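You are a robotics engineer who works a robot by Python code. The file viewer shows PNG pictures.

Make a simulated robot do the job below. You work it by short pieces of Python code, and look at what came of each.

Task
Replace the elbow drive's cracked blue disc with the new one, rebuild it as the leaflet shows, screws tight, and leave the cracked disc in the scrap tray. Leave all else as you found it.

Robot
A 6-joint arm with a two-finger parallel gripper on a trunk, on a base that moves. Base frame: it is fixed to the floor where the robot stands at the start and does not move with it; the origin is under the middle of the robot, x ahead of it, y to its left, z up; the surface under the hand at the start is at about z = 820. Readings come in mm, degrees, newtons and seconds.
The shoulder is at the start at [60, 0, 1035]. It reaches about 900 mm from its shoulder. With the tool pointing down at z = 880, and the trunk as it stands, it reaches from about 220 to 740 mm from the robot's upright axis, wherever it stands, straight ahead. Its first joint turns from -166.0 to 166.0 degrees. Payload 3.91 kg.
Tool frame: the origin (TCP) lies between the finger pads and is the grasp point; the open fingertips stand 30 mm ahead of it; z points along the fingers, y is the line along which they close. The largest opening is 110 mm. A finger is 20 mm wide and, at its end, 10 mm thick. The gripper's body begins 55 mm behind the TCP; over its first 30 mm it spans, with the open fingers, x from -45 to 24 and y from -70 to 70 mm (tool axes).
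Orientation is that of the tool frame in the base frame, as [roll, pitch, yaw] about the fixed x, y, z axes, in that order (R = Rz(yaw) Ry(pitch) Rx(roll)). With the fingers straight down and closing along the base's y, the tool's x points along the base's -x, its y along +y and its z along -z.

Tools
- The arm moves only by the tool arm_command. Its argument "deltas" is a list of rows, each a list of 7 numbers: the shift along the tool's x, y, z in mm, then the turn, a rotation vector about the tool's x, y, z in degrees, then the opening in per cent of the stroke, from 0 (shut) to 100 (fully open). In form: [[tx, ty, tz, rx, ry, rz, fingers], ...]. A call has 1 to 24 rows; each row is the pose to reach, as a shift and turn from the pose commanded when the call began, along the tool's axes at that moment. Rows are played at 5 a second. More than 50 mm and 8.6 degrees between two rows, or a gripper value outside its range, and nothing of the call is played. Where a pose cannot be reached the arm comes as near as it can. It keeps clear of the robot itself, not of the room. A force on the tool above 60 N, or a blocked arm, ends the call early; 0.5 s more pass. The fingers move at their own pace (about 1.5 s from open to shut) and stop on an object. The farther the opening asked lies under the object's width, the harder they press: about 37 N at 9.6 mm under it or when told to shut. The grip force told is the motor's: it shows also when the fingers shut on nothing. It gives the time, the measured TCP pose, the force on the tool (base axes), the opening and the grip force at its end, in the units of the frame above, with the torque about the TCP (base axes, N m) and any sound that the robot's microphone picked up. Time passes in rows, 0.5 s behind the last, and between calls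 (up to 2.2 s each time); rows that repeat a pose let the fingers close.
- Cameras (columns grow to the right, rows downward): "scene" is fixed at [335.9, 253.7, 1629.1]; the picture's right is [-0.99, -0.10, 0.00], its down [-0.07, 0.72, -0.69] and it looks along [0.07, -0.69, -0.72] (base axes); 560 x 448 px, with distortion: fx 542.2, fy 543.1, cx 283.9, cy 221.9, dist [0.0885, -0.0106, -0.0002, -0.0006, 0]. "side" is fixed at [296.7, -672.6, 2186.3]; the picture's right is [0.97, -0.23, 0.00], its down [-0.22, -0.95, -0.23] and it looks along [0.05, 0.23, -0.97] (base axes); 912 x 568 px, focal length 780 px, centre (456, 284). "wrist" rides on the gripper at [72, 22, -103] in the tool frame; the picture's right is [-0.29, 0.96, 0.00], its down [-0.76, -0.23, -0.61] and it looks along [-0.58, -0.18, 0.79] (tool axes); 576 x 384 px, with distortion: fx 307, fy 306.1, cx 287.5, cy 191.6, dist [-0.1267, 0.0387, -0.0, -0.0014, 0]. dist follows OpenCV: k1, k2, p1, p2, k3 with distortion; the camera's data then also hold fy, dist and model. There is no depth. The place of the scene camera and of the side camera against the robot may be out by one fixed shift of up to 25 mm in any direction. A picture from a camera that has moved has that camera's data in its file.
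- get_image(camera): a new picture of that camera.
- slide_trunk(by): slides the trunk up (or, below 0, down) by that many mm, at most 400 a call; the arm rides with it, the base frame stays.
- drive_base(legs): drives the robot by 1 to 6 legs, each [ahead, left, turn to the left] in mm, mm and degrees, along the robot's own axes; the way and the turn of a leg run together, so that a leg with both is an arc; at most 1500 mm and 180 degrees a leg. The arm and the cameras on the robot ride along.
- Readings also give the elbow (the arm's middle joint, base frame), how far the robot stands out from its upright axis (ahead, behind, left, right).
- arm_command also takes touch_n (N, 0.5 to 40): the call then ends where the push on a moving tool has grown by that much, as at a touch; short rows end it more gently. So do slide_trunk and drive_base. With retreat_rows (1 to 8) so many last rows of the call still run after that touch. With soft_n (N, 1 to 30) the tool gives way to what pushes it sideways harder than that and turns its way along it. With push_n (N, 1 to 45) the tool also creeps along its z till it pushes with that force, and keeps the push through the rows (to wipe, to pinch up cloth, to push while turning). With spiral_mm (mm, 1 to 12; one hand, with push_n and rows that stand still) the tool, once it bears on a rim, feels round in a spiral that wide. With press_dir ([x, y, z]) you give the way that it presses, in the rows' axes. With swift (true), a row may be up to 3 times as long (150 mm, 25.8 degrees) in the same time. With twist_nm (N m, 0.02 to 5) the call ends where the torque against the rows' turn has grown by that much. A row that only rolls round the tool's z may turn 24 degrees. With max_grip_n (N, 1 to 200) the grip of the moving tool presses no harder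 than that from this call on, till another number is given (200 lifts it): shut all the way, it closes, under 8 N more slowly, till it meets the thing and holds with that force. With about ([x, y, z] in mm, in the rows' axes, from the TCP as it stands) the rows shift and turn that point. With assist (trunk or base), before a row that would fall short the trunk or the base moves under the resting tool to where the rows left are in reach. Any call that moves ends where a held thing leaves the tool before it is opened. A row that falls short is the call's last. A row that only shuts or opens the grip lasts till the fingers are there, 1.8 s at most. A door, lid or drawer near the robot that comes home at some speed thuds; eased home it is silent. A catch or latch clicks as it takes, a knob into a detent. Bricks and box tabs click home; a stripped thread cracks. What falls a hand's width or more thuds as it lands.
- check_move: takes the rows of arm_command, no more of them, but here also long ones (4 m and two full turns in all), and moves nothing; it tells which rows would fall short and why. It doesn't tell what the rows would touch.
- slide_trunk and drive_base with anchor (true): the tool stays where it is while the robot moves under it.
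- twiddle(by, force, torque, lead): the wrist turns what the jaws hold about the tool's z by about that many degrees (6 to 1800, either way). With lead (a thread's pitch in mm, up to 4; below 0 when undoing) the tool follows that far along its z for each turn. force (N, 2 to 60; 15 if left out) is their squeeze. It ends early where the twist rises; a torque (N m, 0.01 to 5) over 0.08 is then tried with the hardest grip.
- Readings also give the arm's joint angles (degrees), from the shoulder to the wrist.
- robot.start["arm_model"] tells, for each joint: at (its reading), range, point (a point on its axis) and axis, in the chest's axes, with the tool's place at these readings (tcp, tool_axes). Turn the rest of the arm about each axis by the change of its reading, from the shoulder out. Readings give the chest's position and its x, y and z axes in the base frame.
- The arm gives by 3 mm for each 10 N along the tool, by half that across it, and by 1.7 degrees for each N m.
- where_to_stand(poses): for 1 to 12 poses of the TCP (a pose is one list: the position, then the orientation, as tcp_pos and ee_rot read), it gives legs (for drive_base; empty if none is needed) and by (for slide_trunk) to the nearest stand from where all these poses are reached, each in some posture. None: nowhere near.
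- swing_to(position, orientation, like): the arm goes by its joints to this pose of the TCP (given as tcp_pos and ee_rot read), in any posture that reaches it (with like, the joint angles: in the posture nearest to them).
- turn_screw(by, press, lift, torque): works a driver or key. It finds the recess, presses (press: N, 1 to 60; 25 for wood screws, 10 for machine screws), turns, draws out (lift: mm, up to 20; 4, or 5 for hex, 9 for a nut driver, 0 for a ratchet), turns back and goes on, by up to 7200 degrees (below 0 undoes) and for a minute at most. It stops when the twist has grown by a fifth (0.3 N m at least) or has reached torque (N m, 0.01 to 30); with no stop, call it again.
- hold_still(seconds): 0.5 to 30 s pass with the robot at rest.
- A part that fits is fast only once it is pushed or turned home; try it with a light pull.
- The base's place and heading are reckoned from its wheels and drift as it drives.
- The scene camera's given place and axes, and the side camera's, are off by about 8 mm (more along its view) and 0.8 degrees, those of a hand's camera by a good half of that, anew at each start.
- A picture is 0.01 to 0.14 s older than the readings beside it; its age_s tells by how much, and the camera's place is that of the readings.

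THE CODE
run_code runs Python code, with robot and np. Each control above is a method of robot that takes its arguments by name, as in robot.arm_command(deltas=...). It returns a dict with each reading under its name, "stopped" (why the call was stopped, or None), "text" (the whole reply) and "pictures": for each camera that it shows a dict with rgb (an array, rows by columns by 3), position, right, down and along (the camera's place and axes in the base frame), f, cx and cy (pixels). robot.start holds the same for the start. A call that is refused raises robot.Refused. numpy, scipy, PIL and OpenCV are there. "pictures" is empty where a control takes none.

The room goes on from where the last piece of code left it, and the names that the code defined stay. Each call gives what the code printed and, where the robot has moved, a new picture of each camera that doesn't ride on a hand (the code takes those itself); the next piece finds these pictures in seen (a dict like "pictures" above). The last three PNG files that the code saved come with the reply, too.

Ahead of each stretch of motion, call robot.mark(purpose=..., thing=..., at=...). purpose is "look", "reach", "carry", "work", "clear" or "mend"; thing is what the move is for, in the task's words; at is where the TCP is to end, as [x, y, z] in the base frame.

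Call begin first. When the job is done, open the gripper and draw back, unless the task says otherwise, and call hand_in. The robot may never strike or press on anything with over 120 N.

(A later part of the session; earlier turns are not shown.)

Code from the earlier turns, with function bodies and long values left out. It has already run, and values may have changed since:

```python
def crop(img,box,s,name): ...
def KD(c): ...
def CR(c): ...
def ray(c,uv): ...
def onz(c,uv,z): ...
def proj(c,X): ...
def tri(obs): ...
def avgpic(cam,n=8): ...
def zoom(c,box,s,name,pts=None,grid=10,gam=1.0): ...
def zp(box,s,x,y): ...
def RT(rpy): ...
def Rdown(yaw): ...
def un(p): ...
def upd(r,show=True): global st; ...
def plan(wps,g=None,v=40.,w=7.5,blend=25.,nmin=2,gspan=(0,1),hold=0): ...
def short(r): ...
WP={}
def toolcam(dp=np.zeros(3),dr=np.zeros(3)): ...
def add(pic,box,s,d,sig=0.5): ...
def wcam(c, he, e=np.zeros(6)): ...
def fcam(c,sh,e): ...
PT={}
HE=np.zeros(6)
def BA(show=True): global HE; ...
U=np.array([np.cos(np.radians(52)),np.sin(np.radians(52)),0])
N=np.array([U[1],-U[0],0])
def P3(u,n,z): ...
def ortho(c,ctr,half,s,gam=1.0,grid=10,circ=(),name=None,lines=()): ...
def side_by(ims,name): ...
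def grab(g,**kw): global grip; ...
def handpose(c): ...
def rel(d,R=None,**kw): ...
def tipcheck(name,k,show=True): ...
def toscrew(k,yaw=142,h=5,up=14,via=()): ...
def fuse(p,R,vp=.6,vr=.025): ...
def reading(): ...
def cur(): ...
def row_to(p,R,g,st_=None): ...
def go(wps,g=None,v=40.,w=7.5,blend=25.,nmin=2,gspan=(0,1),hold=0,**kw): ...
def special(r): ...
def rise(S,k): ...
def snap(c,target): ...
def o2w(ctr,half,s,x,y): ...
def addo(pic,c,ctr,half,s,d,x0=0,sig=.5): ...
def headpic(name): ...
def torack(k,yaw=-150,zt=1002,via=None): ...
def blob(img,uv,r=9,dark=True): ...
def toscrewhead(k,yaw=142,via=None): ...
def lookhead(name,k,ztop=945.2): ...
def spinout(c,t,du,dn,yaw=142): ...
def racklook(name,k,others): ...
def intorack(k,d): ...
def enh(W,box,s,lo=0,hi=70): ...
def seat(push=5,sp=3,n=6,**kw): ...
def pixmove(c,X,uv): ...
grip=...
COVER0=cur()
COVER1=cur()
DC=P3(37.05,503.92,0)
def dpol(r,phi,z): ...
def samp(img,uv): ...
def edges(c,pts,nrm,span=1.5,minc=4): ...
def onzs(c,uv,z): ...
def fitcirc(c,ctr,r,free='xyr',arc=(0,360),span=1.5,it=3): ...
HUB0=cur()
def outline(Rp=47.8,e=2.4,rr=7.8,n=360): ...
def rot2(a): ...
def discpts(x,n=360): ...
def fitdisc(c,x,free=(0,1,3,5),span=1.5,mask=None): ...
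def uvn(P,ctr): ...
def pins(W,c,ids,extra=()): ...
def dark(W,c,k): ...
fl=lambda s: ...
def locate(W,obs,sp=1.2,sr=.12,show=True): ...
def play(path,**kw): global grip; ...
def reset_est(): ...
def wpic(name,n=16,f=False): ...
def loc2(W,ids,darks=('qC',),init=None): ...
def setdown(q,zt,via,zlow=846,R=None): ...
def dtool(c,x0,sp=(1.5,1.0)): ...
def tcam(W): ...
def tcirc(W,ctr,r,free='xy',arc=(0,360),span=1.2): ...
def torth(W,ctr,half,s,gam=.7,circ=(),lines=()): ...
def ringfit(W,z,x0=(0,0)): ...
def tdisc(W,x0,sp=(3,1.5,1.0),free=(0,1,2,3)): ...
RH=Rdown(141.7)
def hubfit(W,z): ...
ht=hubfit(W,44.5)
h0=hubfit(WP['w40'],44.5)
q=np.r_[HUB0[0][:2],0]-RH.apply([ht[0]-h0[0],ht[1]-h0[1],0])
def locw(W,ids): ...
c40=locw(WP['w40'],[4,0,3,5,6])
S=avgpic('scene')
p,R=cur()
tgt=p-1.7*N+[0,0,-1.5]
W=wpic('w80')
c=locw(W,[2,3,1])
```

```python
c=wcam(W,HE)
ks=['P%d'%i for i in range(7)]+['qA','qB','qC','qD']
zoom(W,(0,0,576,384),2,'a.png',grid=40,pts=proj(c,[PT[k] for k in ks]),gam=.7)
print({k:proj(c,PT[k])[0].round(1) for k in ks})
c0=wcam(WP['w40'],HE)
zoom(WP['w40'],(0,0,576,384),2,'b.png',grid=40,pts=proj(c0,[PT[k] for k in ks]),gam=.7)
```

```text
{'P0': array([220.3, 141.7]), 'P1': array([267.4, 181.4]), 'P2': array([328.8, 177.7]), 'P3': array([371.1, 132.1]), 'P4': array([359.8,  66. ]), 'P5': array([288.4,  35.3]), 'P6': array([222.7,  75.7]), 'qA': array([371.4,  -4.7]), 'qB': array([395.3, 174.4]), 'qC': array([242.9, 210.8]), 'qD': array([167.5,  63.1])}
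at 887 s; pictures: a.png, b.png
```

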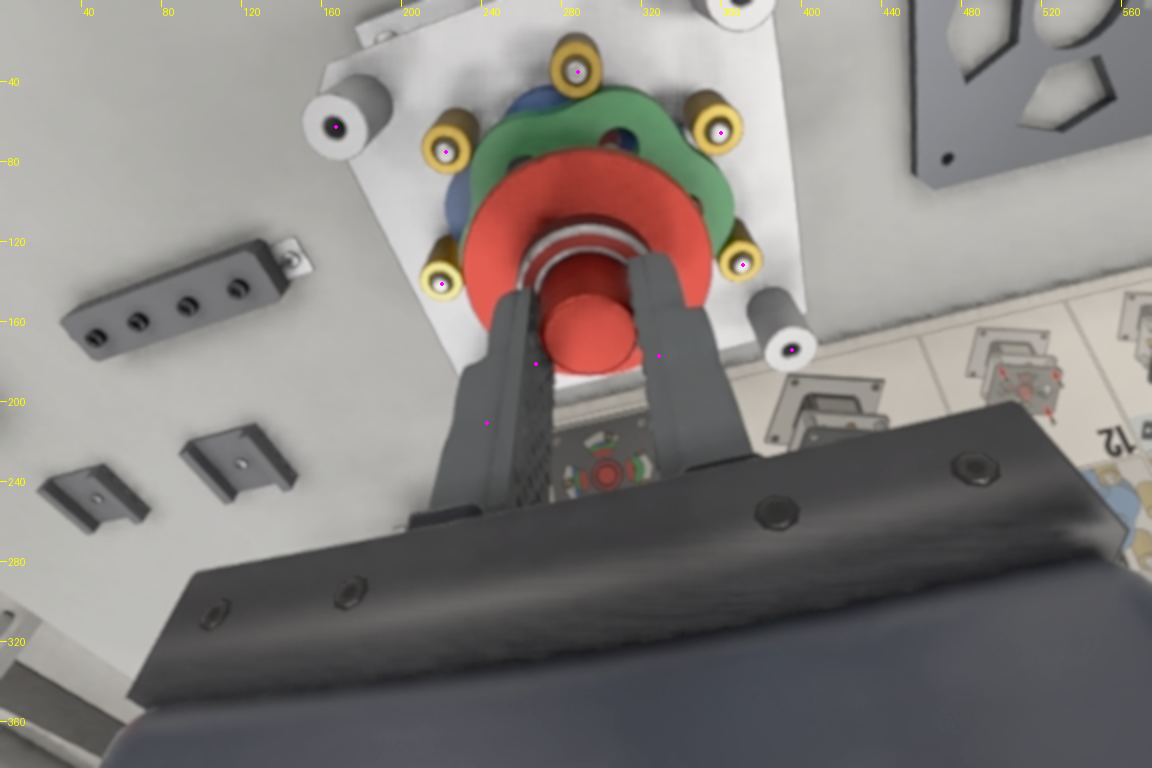

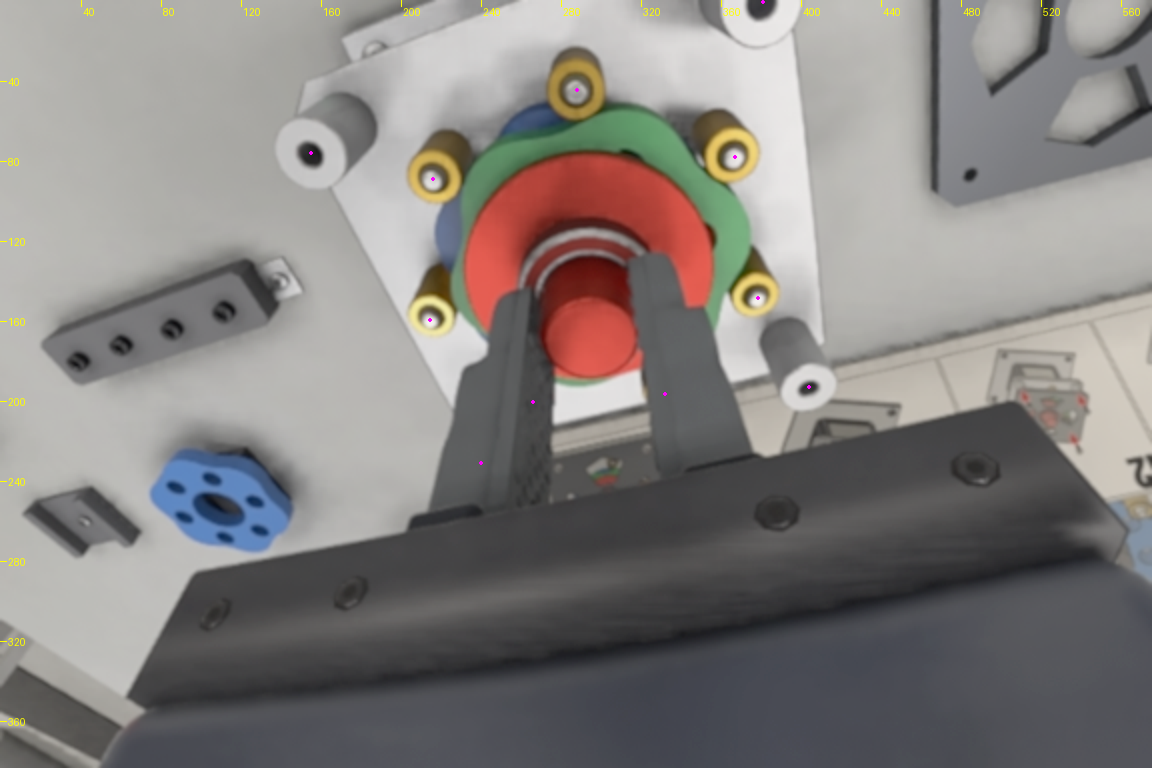

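```python
for nm in ['w40','w79','w80']:
    Wn=WP[nm]
    c=loc2(Wn,[0,6,5,4,3],darks=('qD','qB'))
    h=hubfit(Wn,44.5)
    X=c['tcp']+c['R'].apply(h)
    print(nm,'hub tool',h,'world',X,'u,n',(X-DC)@U,(X-DC)@N)
```

```text
pose fix [-0.11  0.45 -0.14  0.03 -0.06  0.  ] res [ 0.33 -1.87  0.08 -0.16 -0.    0.33 -0.33  0.03 -0.43 -0.42 -0.26  0.13  1.84  2.24]
pose fix [-0.11  0.45 -0.14  0.03 -0.06  0.  ] res [ 0.36 -1.97  0.07 -0.16 -0.    0.33 -0.33  0.03 -0.43 -0.41 -0.26  0.13  1.84  2.24]
hand [ 419.25 -281.12  973.91] [179.98  -0.07 141.62] reading [ 419.8 -281.2  975.1] camread [ 418.91 -281.93  973.  ] est [ 419.8  -281.22  974.58]
w40 hub tool [-0.29  0.31 44.5 ] world [ 419.63 -281.01  929.41] u,n -0.14312590500136857 -0.23805077552660064
pose fix [-0.71  1.49 -0.44  0.04 -0.06 -0.02] res [ 0.34 -2.28  0.01 -0.09 -0.06  0.23 -0.37  0.09 -0.48 -0.36 -0.12 -0.04  3.84  4.55]
pose fix [-0.71  1.49 -0.45  0.04 -0.06 -0.02] res [ 0.43 -2.57 -0.01 -0.09 -0.07  0.22 -0.38  0.09 -0.48 -0.35 -0.14 -0.04  3.84  4.56]
hand [ 421.28 -282.71  994.37] [179.91   0.14 141.89] reading [ 422.6 -284.6  994.8] camread [ 421.37 -283.8   994.85] est [ 421.26 -282.6   994.55]
w79 hub tool [ 0.68  0.21 44.5 ] world [ 421.   -282.13  949.87] u,n -0.17799759835965606 1.5353949065489672
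pose fix [ 0.12  0.33 -0.12  0.03 -0.07  0.01] res [ 0.53 -2.28  0.01 -0.03 -0.16  0.13 -0.34  0.1  -0.46 -0.33 -0.14  0.07  2.94  3.89]
pose fix [ 0.12  0.33 -0.12  0.03 -0.07  0.01] res [ 0.53 -2.28  0.01 -0.03 -0.16  0.13 -0.34  0.1  -0.46 -0.33 -0.14  0.07  2.94  3.89]
hand [ 419.74 -281.95  993.17] [179.89   0.17 141.86] reading [ 420.  -281.7  992.6] camread [ 419.24 -282.86  993.98] est [ 419.93 -281.57  992.98]
w80 hub tool [ 0.76  0.23 44.5 ] world [ 419.44 -281.31  948.67] u,n -0.4867434035398928 -0.2048158742309673
at 887 s; pictures: none, as the robot has not moved
```

```python
p,R=cur()
q=p+0.3*U
robot.mark(purpose='carry',thing='red hub',at=[float(q[0]),float(q[1]),974.0])
r=go([(np.r_[q[:2],990.5],None),(np.r_[q[:2],973.3],None)],v=3,blend=1,hold=1,touch_n=3.5)
W=wpic('w81')
zoom(W,(120,0,460,240),3,'a.png',grid=40,gam=.7)
print(cur()[0])
```

```text
t 889.0 tcp [420.4, -281.6, 974.8] [-180.0, 0.0, 141.9] F [0.1, 0.0, -0.5] M [-0.03, 0.04, 0.02] gap 22.8 37.1 J [-1.0, 23.0, 0.0, 98.8, 0.0, 58.2, 2.2] stopped: stopped in row 9: the force on the tool changed by as much as was asked; the commanded pose now lies on the row's line, as far along as the tool got
   > joints allow a turn about the tool's z of: [170.0, -170.0]
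   > stopped in row 9: the force on the tool changed by as much as was asked; the commanded pose now lies on the row's line, as far along as the tool got
[ 420.12 -281.34  974.79]
at 889 s; pictures: scene, side, a.png
```

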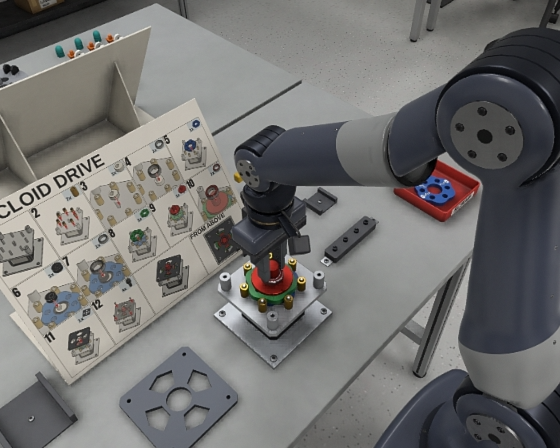

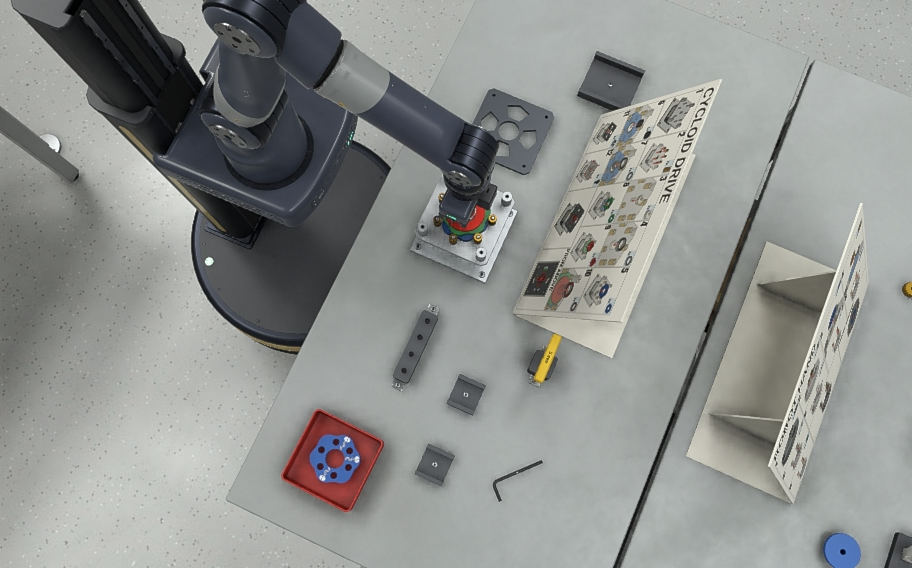

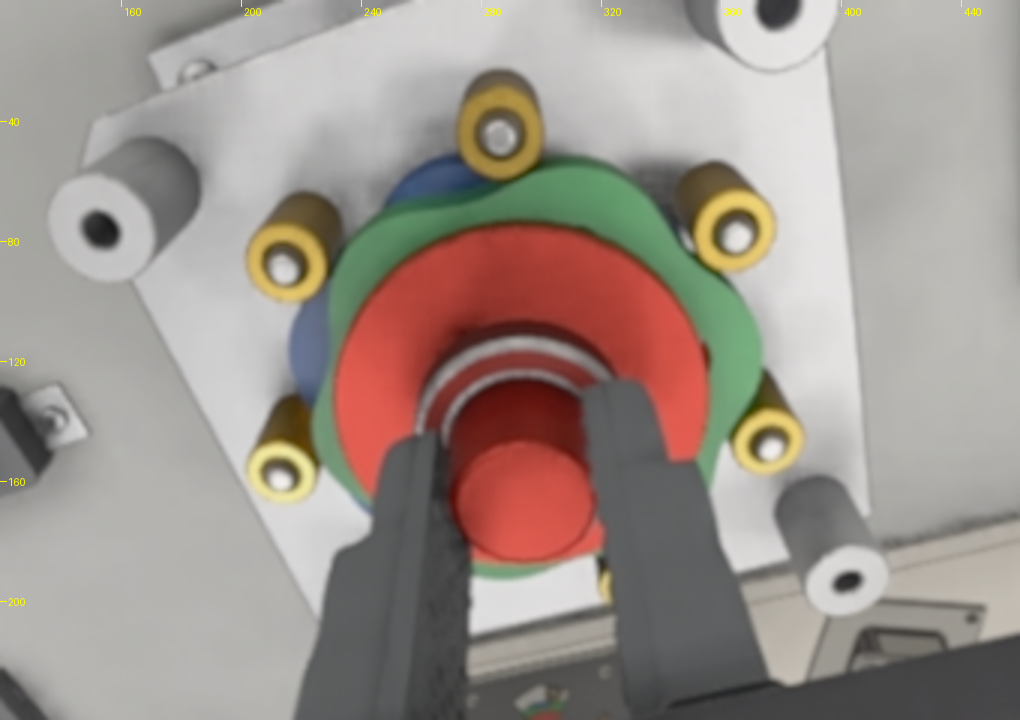

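```python
ims=[]
for nm in ['w40','w81']:
    Wn=WP[nm]
    c=loc2(Wn,[6,5,4,3],darks=('qD',))
    h=hubfit(Wn,44.5)
    X=c['tcp']+c['R'].apply(h)
    print(nm,'hub tool',h,'world',X,'u,n',(X-DC)@U,(X-DC)@N)
    ims.append(ortho(c,np.r_[DC[:2],929.5],60,5,gam=.7,grid=10,circ=[(0,0,33.3)]))
side_by(ims,'a.png')
```

```text
pose fix [-0.07  0.35 -0.42  0.    0.02 -0.01] res [ 0.14 -0.19  0.18  0.25  0.01  0.04 -0.09 -0.26 -0.26  0.06]
pose fix [-0.07  0.35 -0.42  0.    0.02 -0.01] res [ 0.14 -0.19  0.18  0.25  0.01  0.04 -0.09 -0.26 -0.26  0.06]
hand [ 419.29 -281.22  973.63] [-179.94   -0.12  141.61] reading [ 419.8 -281.2  975.1] camread [ 418.91 -281.93  973.  ] est [ 419.8  -281.22  974.58]
w40 hub tool [-0.29  0.31 44.5 ] world [ 419.61 -281.14  929.13] u,n -0.2560169424698559 -0.17870274807336858
pose fix [ 0.02  0.48 -0.55  0.01  0.   -0.03] res [ 0.15 -0.2   0.06  0.25  0.02  0.13 -0.05 -0.16 -0.17 -0.1 ]
pose fix [ 0.02  0.48 -0.55  0.01  0.   -0.03] res [ 0.15 -0.2   0.06  0.25  0.02  0.13 -0.05 -0.16 -0.17 -0.1 ]
hand [ 419.89 -280.77  973.77] [-179.97    0.07  141.87] reading [ 420.4 -281.6  974.8] camread [ 419.34 -280.9   973.82] est [ 420.12 -281.34  974.79]
w81 hub tool [ 0.51  0.21 44.5 ] world [ 419.65 -280.34  929.27] u,n 0.3998861502584466 -0.6384867418537378
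at 889 s; pictures: a.png
```

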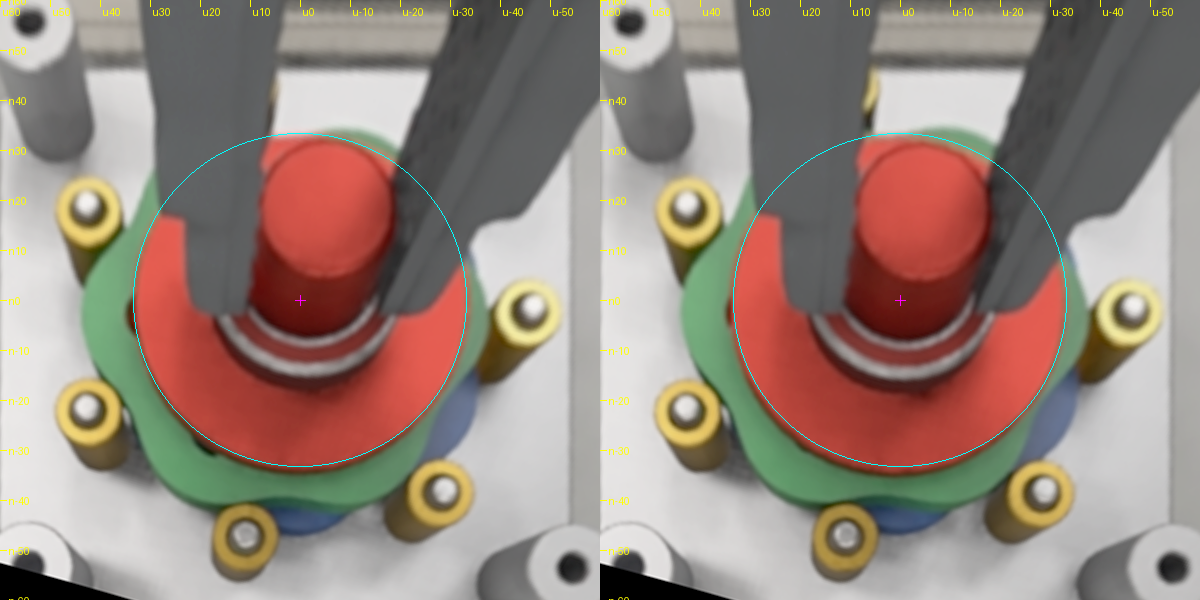

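```python
print(COVER0,COVER1,WP['w38']['est'],WP['w36']['est'],WP['w38']['tcp'],WP['w36']['tcp'])
p,R=cur()
robot.mark(purpose='carry',thing='red hub',at=[float(x) for x in p-0.6*U+0.4*N])
r=go([(p-0.6*U+0.4*N,None)],v=2,hold=1,touch_n=4)
robot.mark(purpose='clear',thing='red hub',at=[float(p[0]),float(p[1]),1002.])
grab(36)
C1=np.array(COVER1[0] if isinstance(COVER1,tuple) else COVER1)
p,R=cur()
robot.mark(purpose='reach',thing='cover',at=[float(C1[0]),float(C1[1]),853.5])
mid=p+(C1-p)*0.7
r=go([(np.r_[p[:2],1008],None),(np.r_[mid[:2],995],Rdown(142)),(np.r_[C1[:2],910],None),(np.r_[C1[:2],872],None)],g=53,gspan=(.2,1),v=36,blend=14,hold=1)
W=wpic('w82')
side_by([zoom(W,(100,0,476,260),2,'a.png',grid=40,gam=.7),zoom(WP['w38'],(100,0,476,260),2,'a.png',grid=40,gam=.7)],'a.png')
```

```text
(array([ 420.12, -280.46,  966.22]), Rotation.from_matrix(array([[-0.79,  0.62,  0.  ],
                            [ 0.62,  0.79, -0.  ],
                            [-0.  , -0.  , -1.  ]]))) (array([ 547.52, -110.3 ,  852.97]), Rotation.from_matrix(array([[-0.79,  0.61, -0.  ],
                            [ 0.61,  0.79, -0.01],
                            [-0.  , -0.01, -1.  ]]))) (array([ 547.52, -110.3 ,  852.97]), Rotation.from_matrix(array([[-0.79,  0.61, -0.  ],
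                            [ 0.61,  0.79, -0.01],
                            [-0.  , -0.01, -1.  ]]))) (array([ 420.12, -280.46,  966.22]), Rotation.from_matrix(array([[-0.79,  0.62,  0.  ],
                            [ 0.62,  0.79, -0.  ],
                            [-0.  , -0.  , -1.  ]]))) [ 547.1 -110.3  853.3] [ 419.1 -280.5  965.1]
t 889.8 tcp [421.2, -282.9, 974.2] [-180.0, 0.1, 141.9] F [0.2, 1.0, -1.5] M [-0.01, 0.0, -0.01] gap 22.8 36.9 J [-0.9, 23.0, 0.0, 98.7, 0.0, 58.2, 2.0] stopped: None
   > joints allow a turn about the tool's z of: [170.0, -170.0]
   reading-aim [ 1.14 -0.84 -0.59] [-0.05 -0.06  0.15]
t 890.6 tcp [421.7, -282.9, 974.5] [-180.0, 0.0, 141.9] F [-0.6, -0.1, 0.2] M [0.02, 0.02, -0.01] gap 39.8 0.0 J [-0.9, 23.1, 0.0, 98.5, 0.0, 58.3, 2.1] stopped: None
   > mean force: [-0.42, 0.04, -0.52]
   > joints allow a turn about the tool's z of: [170.0, -170.0]
t 893.6 tcp [549.0, -111.3, 871.7] [-179.9, 0.1, 141.9] F [0.0, 0.1, -0.8] M [-0.01, 0.03, -0.03] gap 57.8 0.0 J [-29.7, 41.3, 0.0, 91.7, -0.1, 46.9, 30.9] stopped: None
   > joints allow a turn about the tool's z of: [140.0, -200.0]
   reading-aim [ 1.48 -1.   -0.3 ] [-0.14 -0.02 -0.1 ]
at 894 s; pictures: scene, side, a.png
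```

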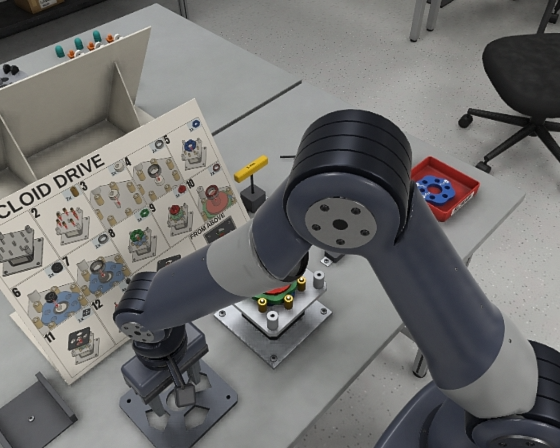

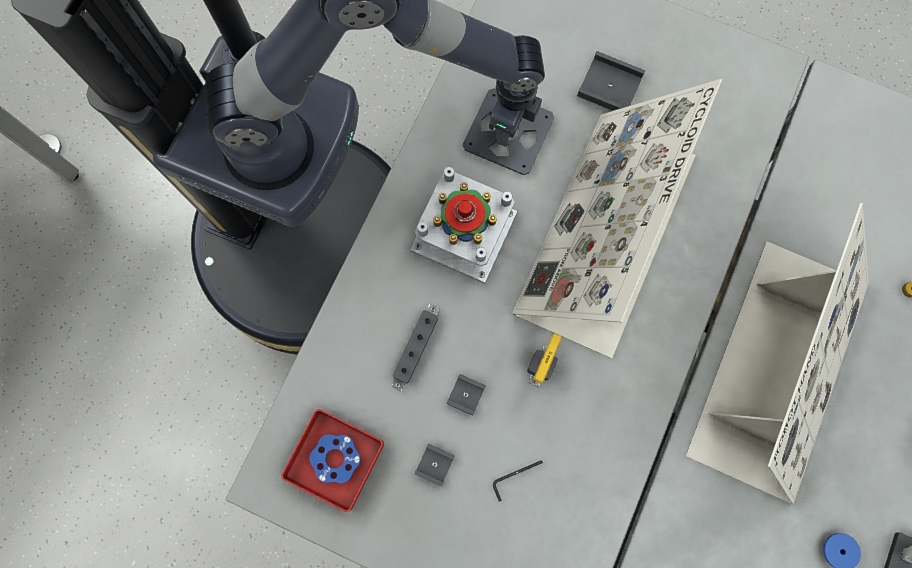

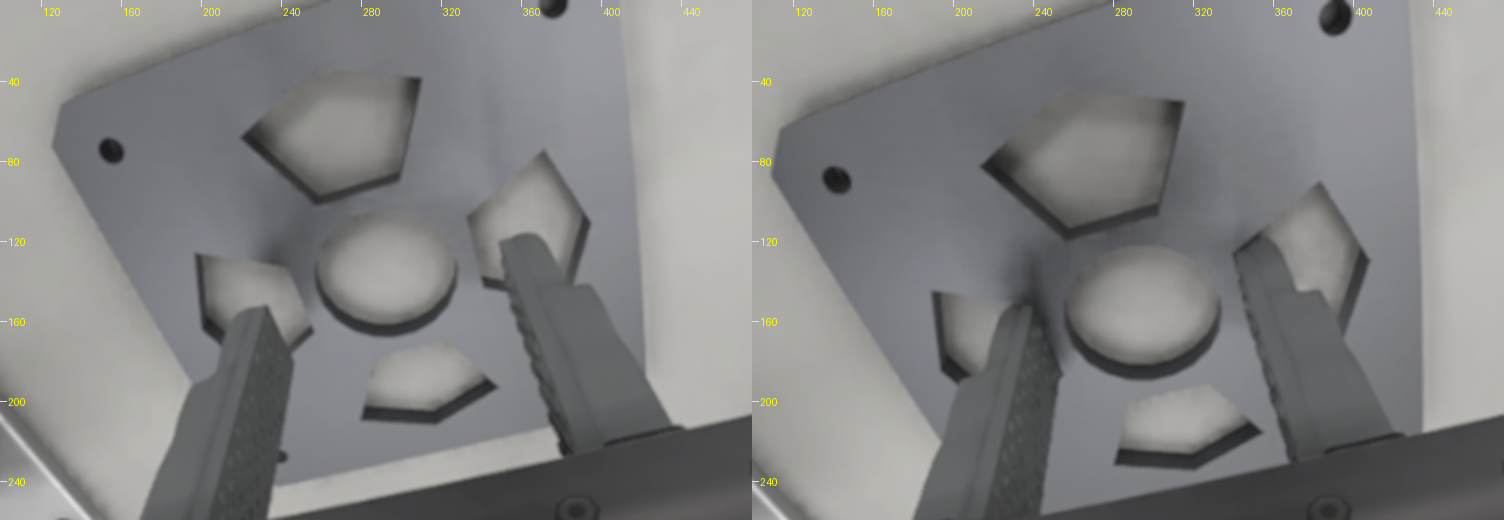

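```python
def coverfit(W,z):
    """cover in the tool frame from its two near screw holes and the bore"""
    c=tcam(W);out={}
    for k,(x,y) in dict(D=(53.8,-53.8),A=(53.8,53.8)).items():
        X=np.array([x,y,z]);uv=proj(c,X)[0]
        if uv[1]<8: continue
        uv=blob(W['rgb'],blob(W['rgb'],uv,14),11);out[k]=onz(c,uv,z)
    return out
for nm,z in [('w36',966.2-939.5),('w37',966.2-939.5),('w38',966.2-939.5),('w82',966.2-939.5+19)]:
    print(nm,coverfit(WP[nm],z),WP[nm]['gap'])
side_by([torth(WP['w38'],[0,0,26.7],68,5,circ=[(0,0,18.5),(53.8,-53.8,3.3),(53.8,53.8,3.3)]),torth(WP['w82'],[0,0,26.7+19],68,5,circ=[(0,0,18.5),(53.8,-53.8,3.3),(53.8,53.8,3.3)])],'a.png')
```

```text
w36 {'D': array([ 52.38, -53.95,  26.7 ])} 48.9
w37 {'D': array([ 52.22, -54.62,  26.7 ])} 48.9
w38 {'D': array([ 52.37, -53.96,  26.7 ])} 48.9
w82 {'D': array([ 53.38, -54.36,  45.7 ])} 57.8
at 894 s; pictures: a.png
```

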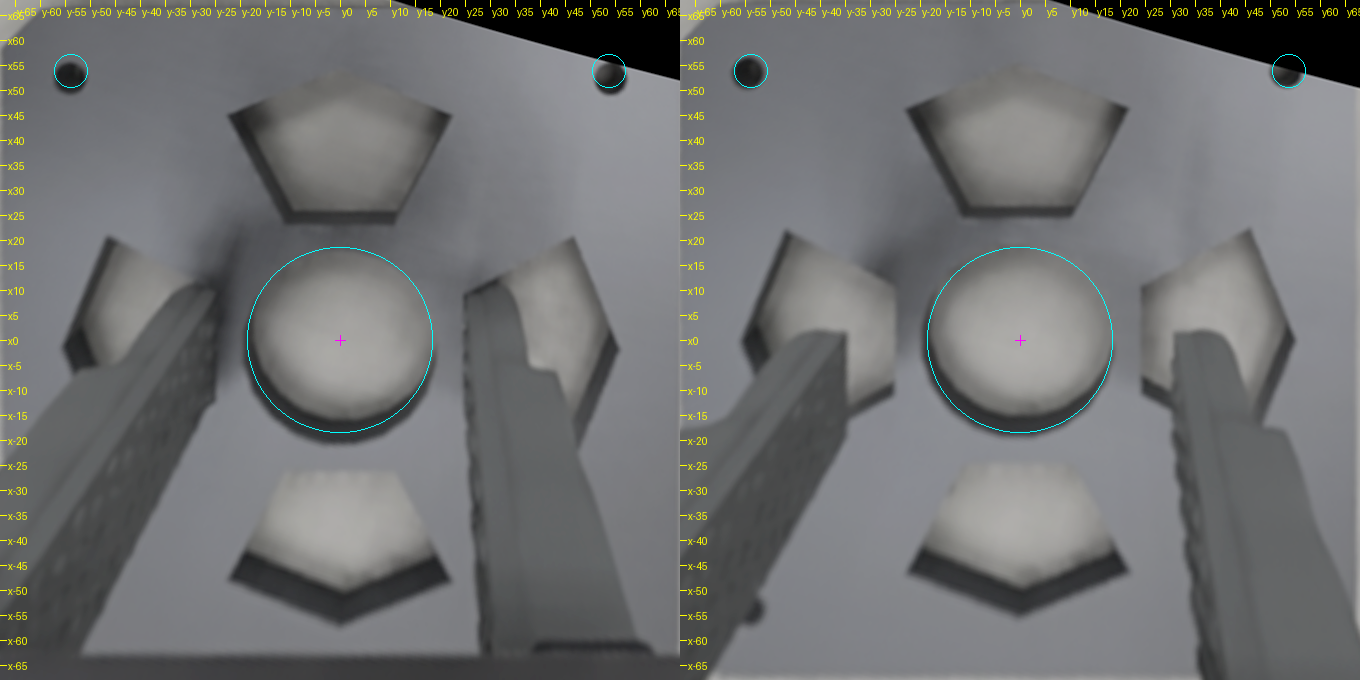

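```python
p,R=cur()
q=np.r_[(p+R.apply([0,-0.3,0]))[:2],853.0]
robot.mark(purpose='reach',thing='cover',at=[float(x) for x in q])
r=go([(q,None)],v=8,hold=1,touch_n=5)
r=grab(0,max_grip_n=200)
W=wpic('w83');print(coverfit(W,26.7))
if 47<r['finger_gap']<51:
    p,R=cur()
    T=np.r_[DC[:2],1003.]
    robot.mark(purpose='carry',thing='cover',at=[float(DC[0]),float(DC[1]),966.])
    r=go([(p+[0,0,60],None),(np.r_[(p+(T-p)*.15)[:2],990],None),(np.r_[(p+(T-p)*.45)[:2],1016],None),(np.r_[T[:2],1014],None),(T,None)],v=32,blend=14,hold=2)
    W=wpic('w84');print(coverfit(W,26.7))
    zoom(W,(0,0,576,384),2,'a.png',grid=40,gam=.7)
```

```text
t 895.0 tcp [547.5, -110.3, 853.2] [-179.9, 0.0, 141.9] F [0.3, -0.1, 0.8] M [0.01, 0.02, 0.02] gap 57.8 0.0 J [-29.8, 43.4, 0.0, 92.2, -0.1, 44.4, 31.0] stopped: None
   > joints allow a turn about the tool's z of: [140.0, -200.0]
   reading-aim [-0.13  0.43  0.2 ] [-0.07  0.06 -0.09]
t 896.1 tcp [548.0, -109.9, 852.8] [-179.8, 0.0, 141.9] F [0.5, 0.4, 0.8] M [0.02, 0.01, -0.03] gap 49.0 36.7 J [-29.9, 43.5, 0.0, 92.2, -0.2, 44.4, 31.2] stopped: None
   > mean force: [-0.15, -0.35, 0.02]
   > joints allow a turn about the tool's z of: [140.0, -200.0]
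{'D': array([ 52.29, -53.3 ,  26.7 ])}
t 899.2 tcp [419.8, -281.0, 1002.1] [-180.0, -0.1, 141.9] F [0.7, 0.0, -2.9] M [0.03, 0.0, 0.01] gap 49.0 36.9 J [-0.8, 20.4, 0.0, 96.6, 0.0, 63.0, 1.9] stopped: None
   > mean force: [0.26, 0.05, -3.19]
   > joints allow a turn about the tool's z of: [170.0, -170.0]
   reading-aim [-0.1   0.05 -0.9 ] [ 0.08  0.07 -0.08]
{'D': array([ 52.09, -54.08,  26.7 ])}
at 899 s; pictures: scene, side, a.png
```

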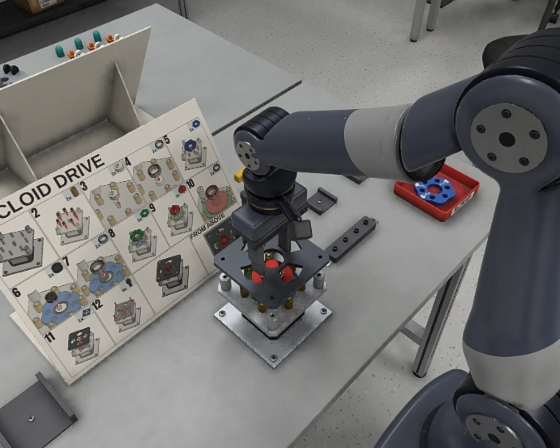

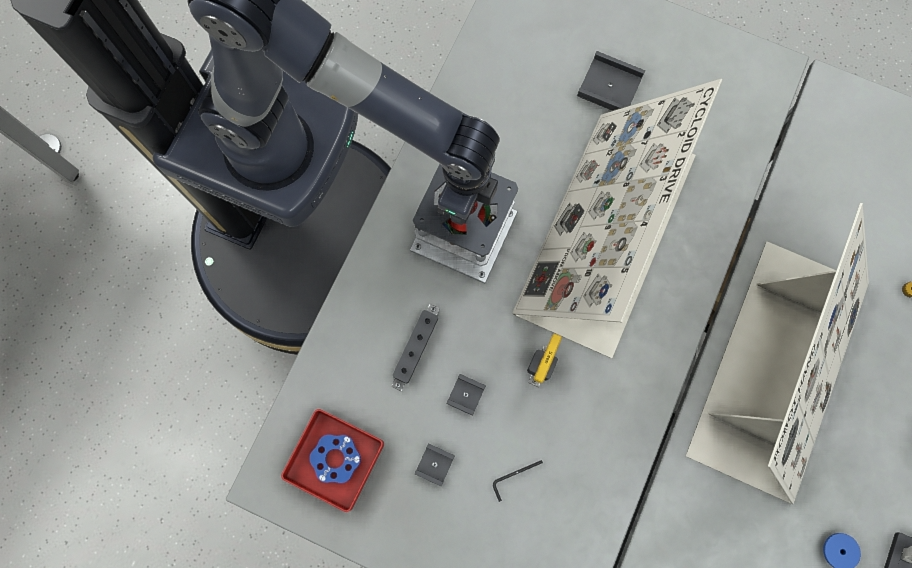

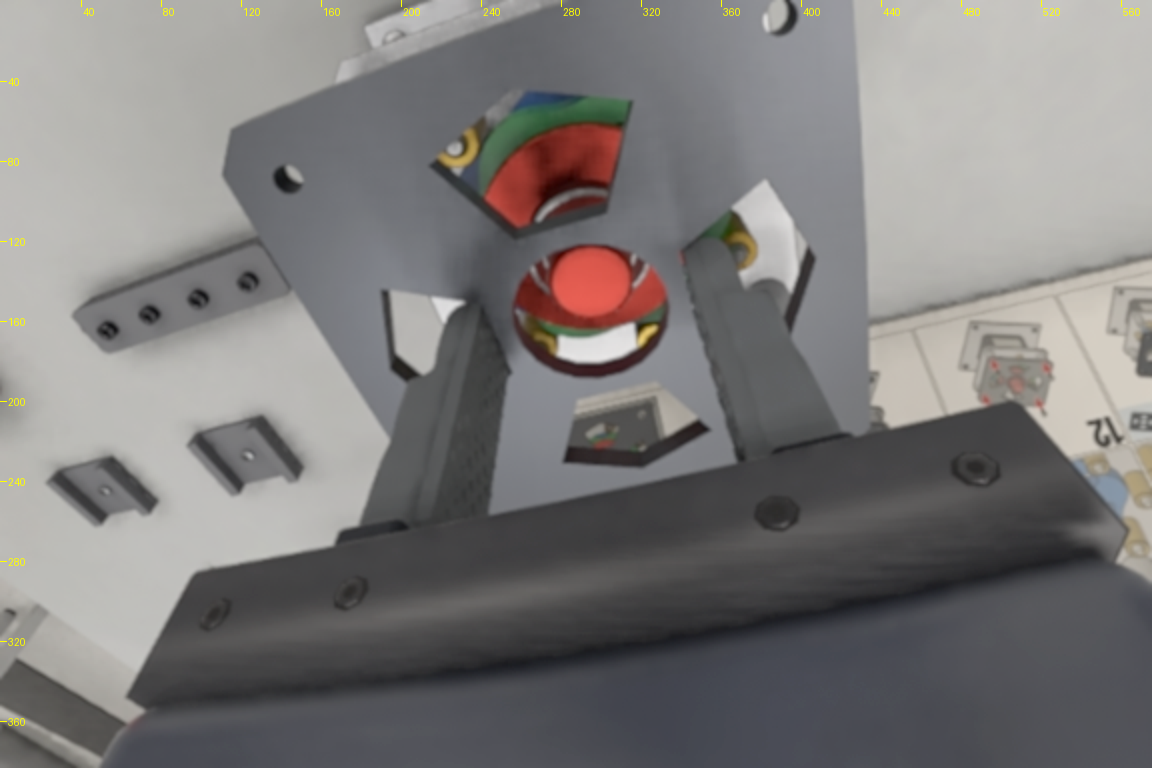

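```python
print(WP['w37']['est'][0],WP['w37']['tcp'],WP['w37']['R'].as_euler('xyz',degrees=True),WP['w36']['R'].as_euler('xyz',degrees=True))
q=np.r_[COVER0[0][:2],978.2]
r=go([(q,None)],v=8,hold=2,touch_n=4)
W=wpic('w85');print(coverfit(W,26.7))
side_by([zoom(W,(120,20,440,220),2.5,'a.png',grid=20,gam=.7),zoom(WP['w37'],(120,20,440,220),2.5,'a.png',grid=20,gam=.7)],'a.png')
```

```text
[ 420.25 -280.92  978.73] [ 420.4 -281.9  978.9] [-179.6    0.2  142.1] [-179.6    0.1  142.1]
t 901.0 tcp [420.4, -279.2, 978.8] [-180.0, -0.1, 141.9] F [0.2, 0.3, -3.1] M [-0.03, 0.0, -0.01] gap 49.0 35.9 J [-1.1, 22.5, 0.0, 98.5, 0.0, 59.0, 2.2] stopped: None
   > mean force: [0.24, -0.27, -2.98]
   > joints allow a turn about the tool's z of: [170.0, -170.0]
   reading-aim [0.28 1.26 0.6 ] [ 0.07  0.07 -0.07]
{'D': array([ 52.07, -54.  ,  26.7 ])}
at 901 s; pictures: scene, side, a.png
```

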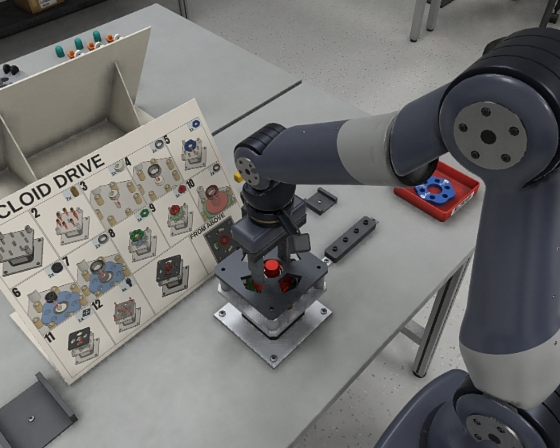

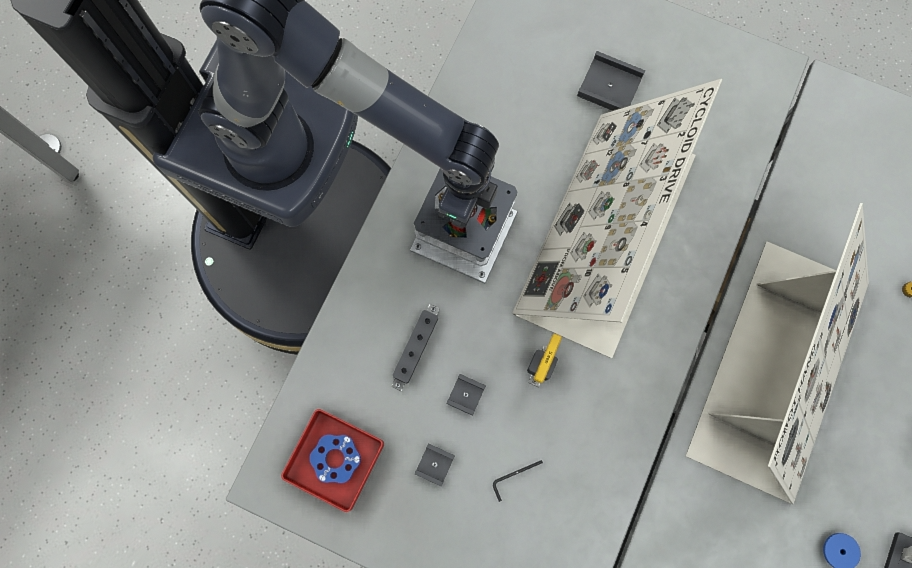

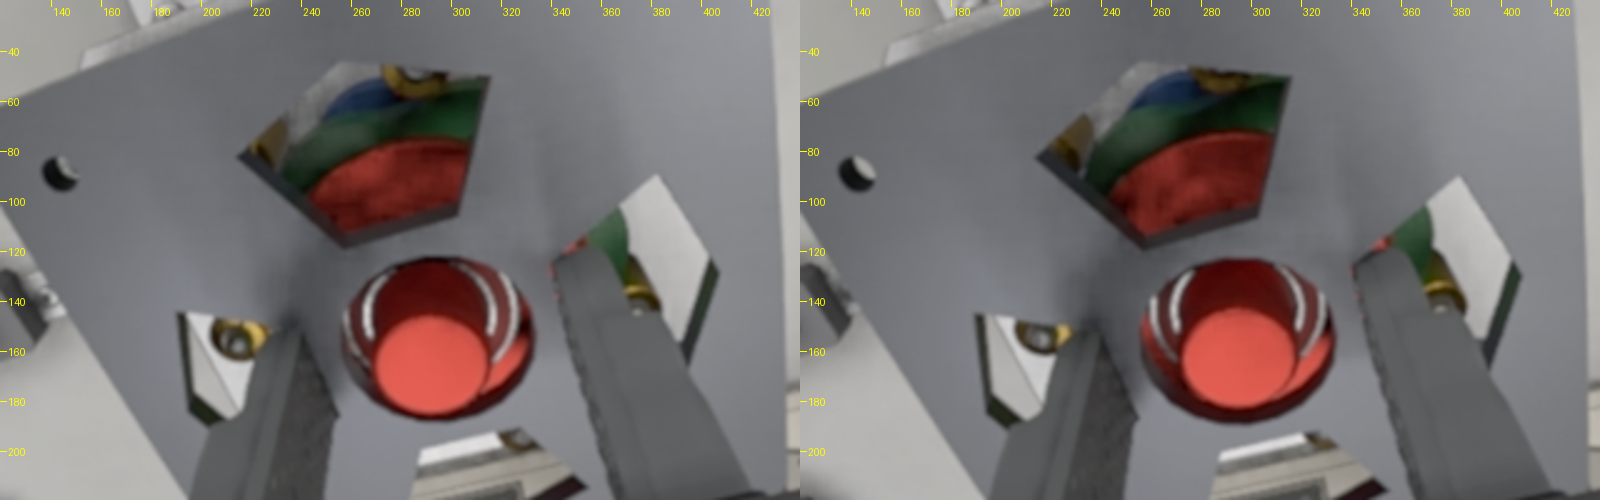

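```python
def covermeas(W,ztcp):
    b=tcirc(W,[-1.3,0,26.7],18.7,'xyr',span=1.2)
    s=tcirc(W,[-1.3,0,ztcp-958.5],11.5,'xyr',span=2.0); s=tcirc(W,s[0][:3],s[0][3],'xyr',span=.8)
    f=tcirc(W,[-1.3,0,ztcp-929.2],33.3,'xy',span=2.0,arc=(0,360))
    return b,s
for nm,z in [('w36',965.4),('w37',978.0),('w85',977.6)]:
    b,s=covermeas(WP[nm],z);print(nm,'bore',b,'shaft',s,'d',s[0][:2]-b[0][:2])
side_by([torth(WP[nm],[0,0,z-927.3],60,6) for nm,z in [('w85',977.6),('w37',978.0)]],'a.png')
```

```text
w36 bore (array([-1.15,  0.37, 26.7 , 18.43]), 0.04800635367270445, 59) shaft (array([-0.62,  1.06,  6.9 , 10.8 ]), 0.10419336539965407, 72) d [0.54 0.69]
w37 bore (array([-1.62,  0.  , 26.7 , 19.24]), 0.0935083259208902, 72) shaft (array([-0.28,  0.3 , 19.5 , 10.57]), 0.10961824690901079, 72) d [1.34 0.3 ]
w85 bore (array([-1.11,  0.19, 26.7 , 19.09]), 0.09857169857187564, 72) shaft (array([-1.05, -1.35, 19.1 , 10.62]), 0.09976865141263858, 72) d [ 0.06 -1.54]
at 901 s; pictures: a.png
```

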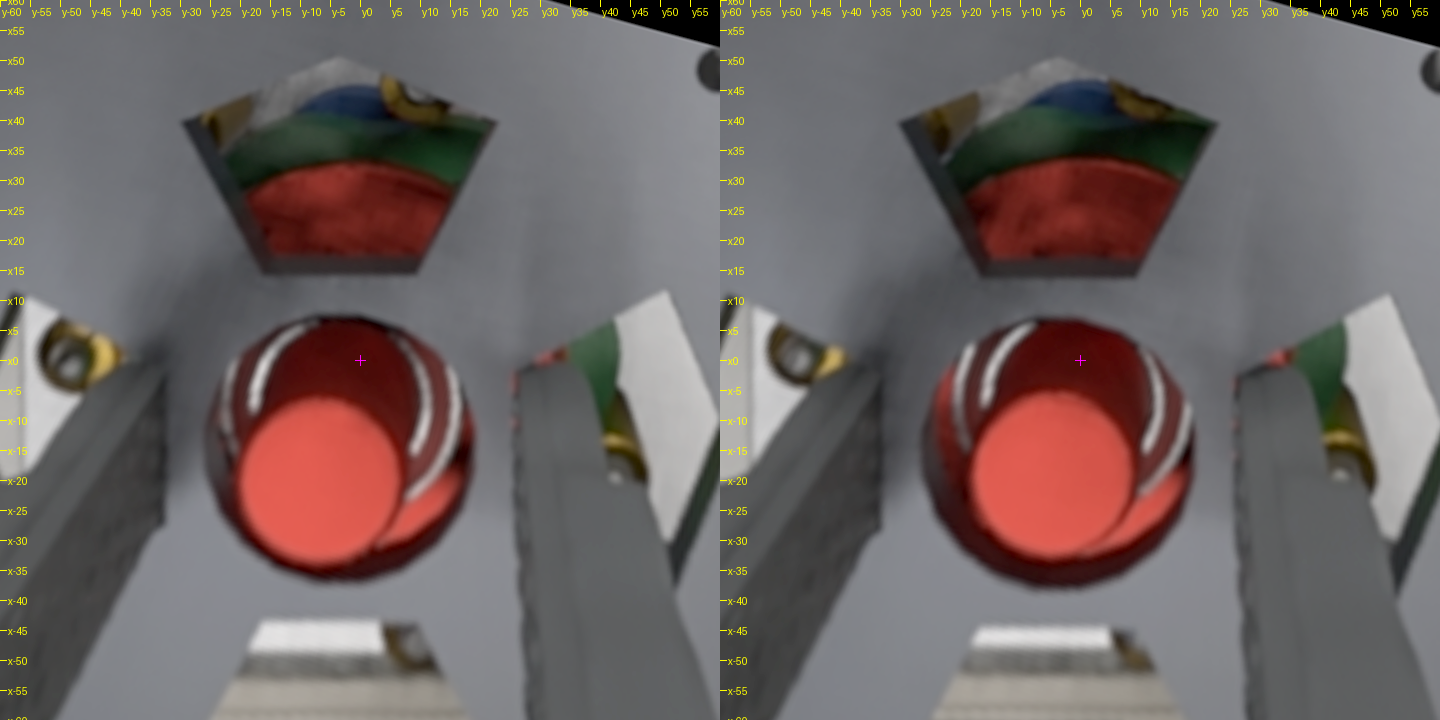

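```python
p,R=cur()
q=p+R.apply([-0.5,-1.8,3.0])
r=go([(q,None)],v=3,hold=2,touch_n=4)
W=wpic('w86');print(covermeas(W,974.8))
side_by([torth(WP[nm],[0,0,z-927.3],60,6) for nm,z in [('w86',974.8),('w36',965.4)]],'a.png')
```

```text
t 902.5 tcp [419.0, -282.0, 975.3] [-180.0, -0.1, 141.9] F [-0.3, -0.3, -2.7] M [-0.02, 0.01, 0.0] gap 49.0 36.5 J [-0.9, 22.8, 0.0, 98.7, 0.0, 58.5, 2.0] stopped: None
   > mean force: [-0.01, 0.24, -2.76]
   > joints allow a turn about the tool's z of: [170.0, -170.0]
   reading-aim [-0.45 -0.03 -0.  ] [ 0.07  0.06 -0.07]
((array([-1.18,  0.16, 26.7 , 19.09]), 0.09211434914804428, 72), (array([-0.81,  0.14, 16.3 , 10.56]), 0.10119538193101896, 72))
at 902 s; pictures: scene, side, a.png
```

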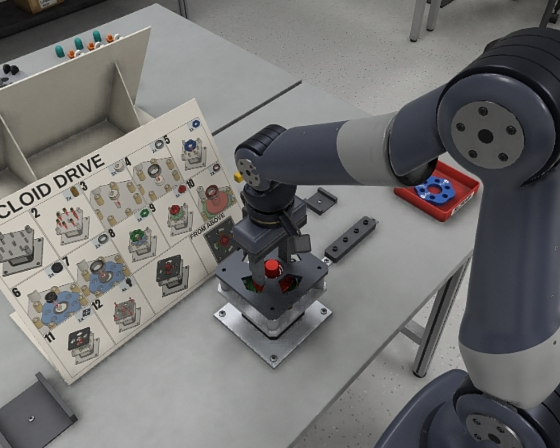

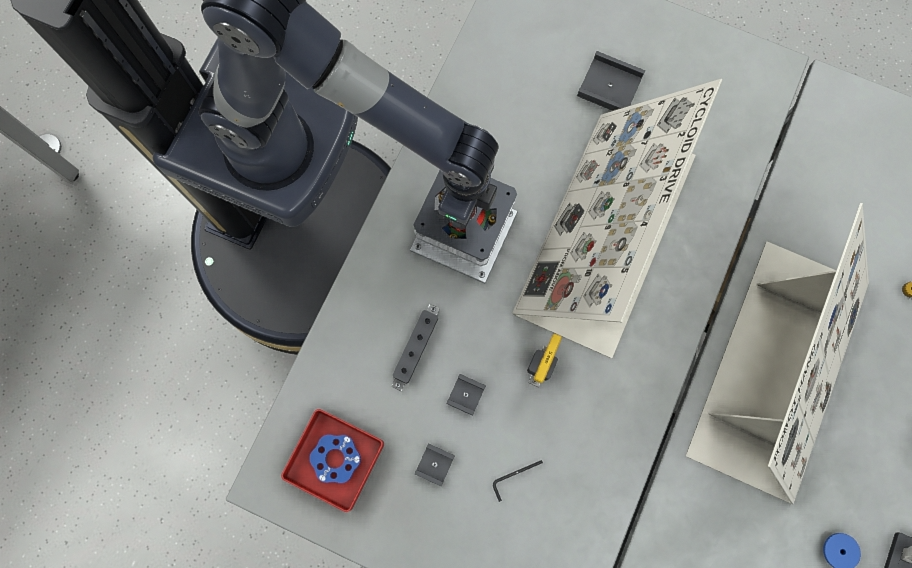

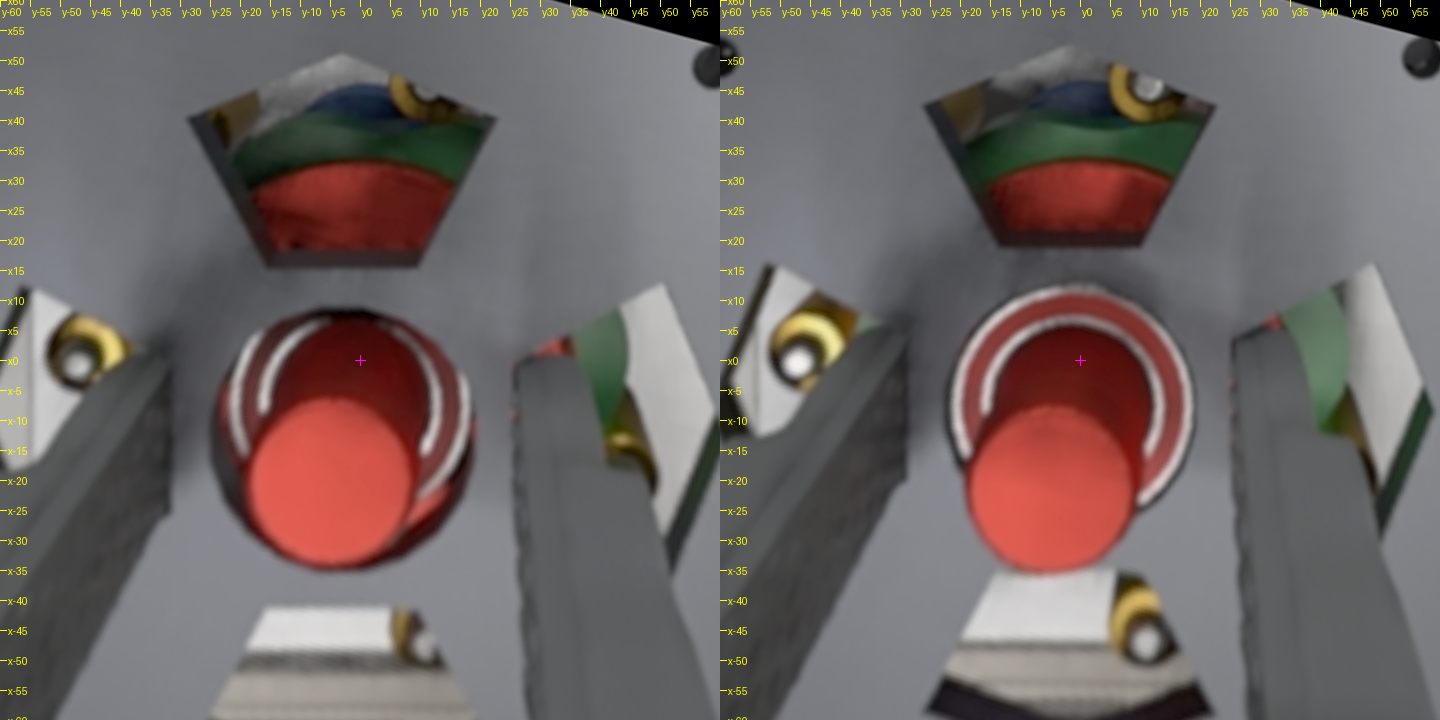

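```python
p,R=cur()
q=np.r_[p[:2],964.3]
r=go([(q,None)],v=2.5,hold=1,touch_n=5)
W=wpic('w87');print(covermeas(W,965.4),coverfit(W,26.7),cur()[0])
side_by([torth(WP[nm],[0,0,z-927.3],62,6) for nm,z in [('w87',965.4),('w36',965.4)]],'a.png')
```

```text
t 904.3 tcp [419.0, -282.0, 967.4] [-179.9, 0.0, 141.9] F [0.2, -0.4, -2.0] M [-0.01, -0.03, -0.05] gap 49.0 37.2 J [-0.8, 23.7, 0.0, 99.3, -0.1, 57.1, 2.0] stopped: stopped in row 7: the force on the tool changed by as much as was asked; the commanded pose now lies on the row's line, as far along as the tool got
   > joints allow a turn about the tool's z of: [170.0, -170.0]
   > stopped in row 7: the force on the tool changed by as much as was asked; the commanded pose now lies on the row's line, as far along as the tool got
((array([-0.67,  0.61, 26.7 , 18.26]), 0.048218445254967435, 59), (array([-0.25,  1.6 ,  6.9 , 10.71]), 0.14112636320309413, 72)) {'D': array([ 52.2 , -53.42,  26.7 ])} [ 419.38 -281.97  967.38]
at 904 s; pictures: scene, side, a.png
```

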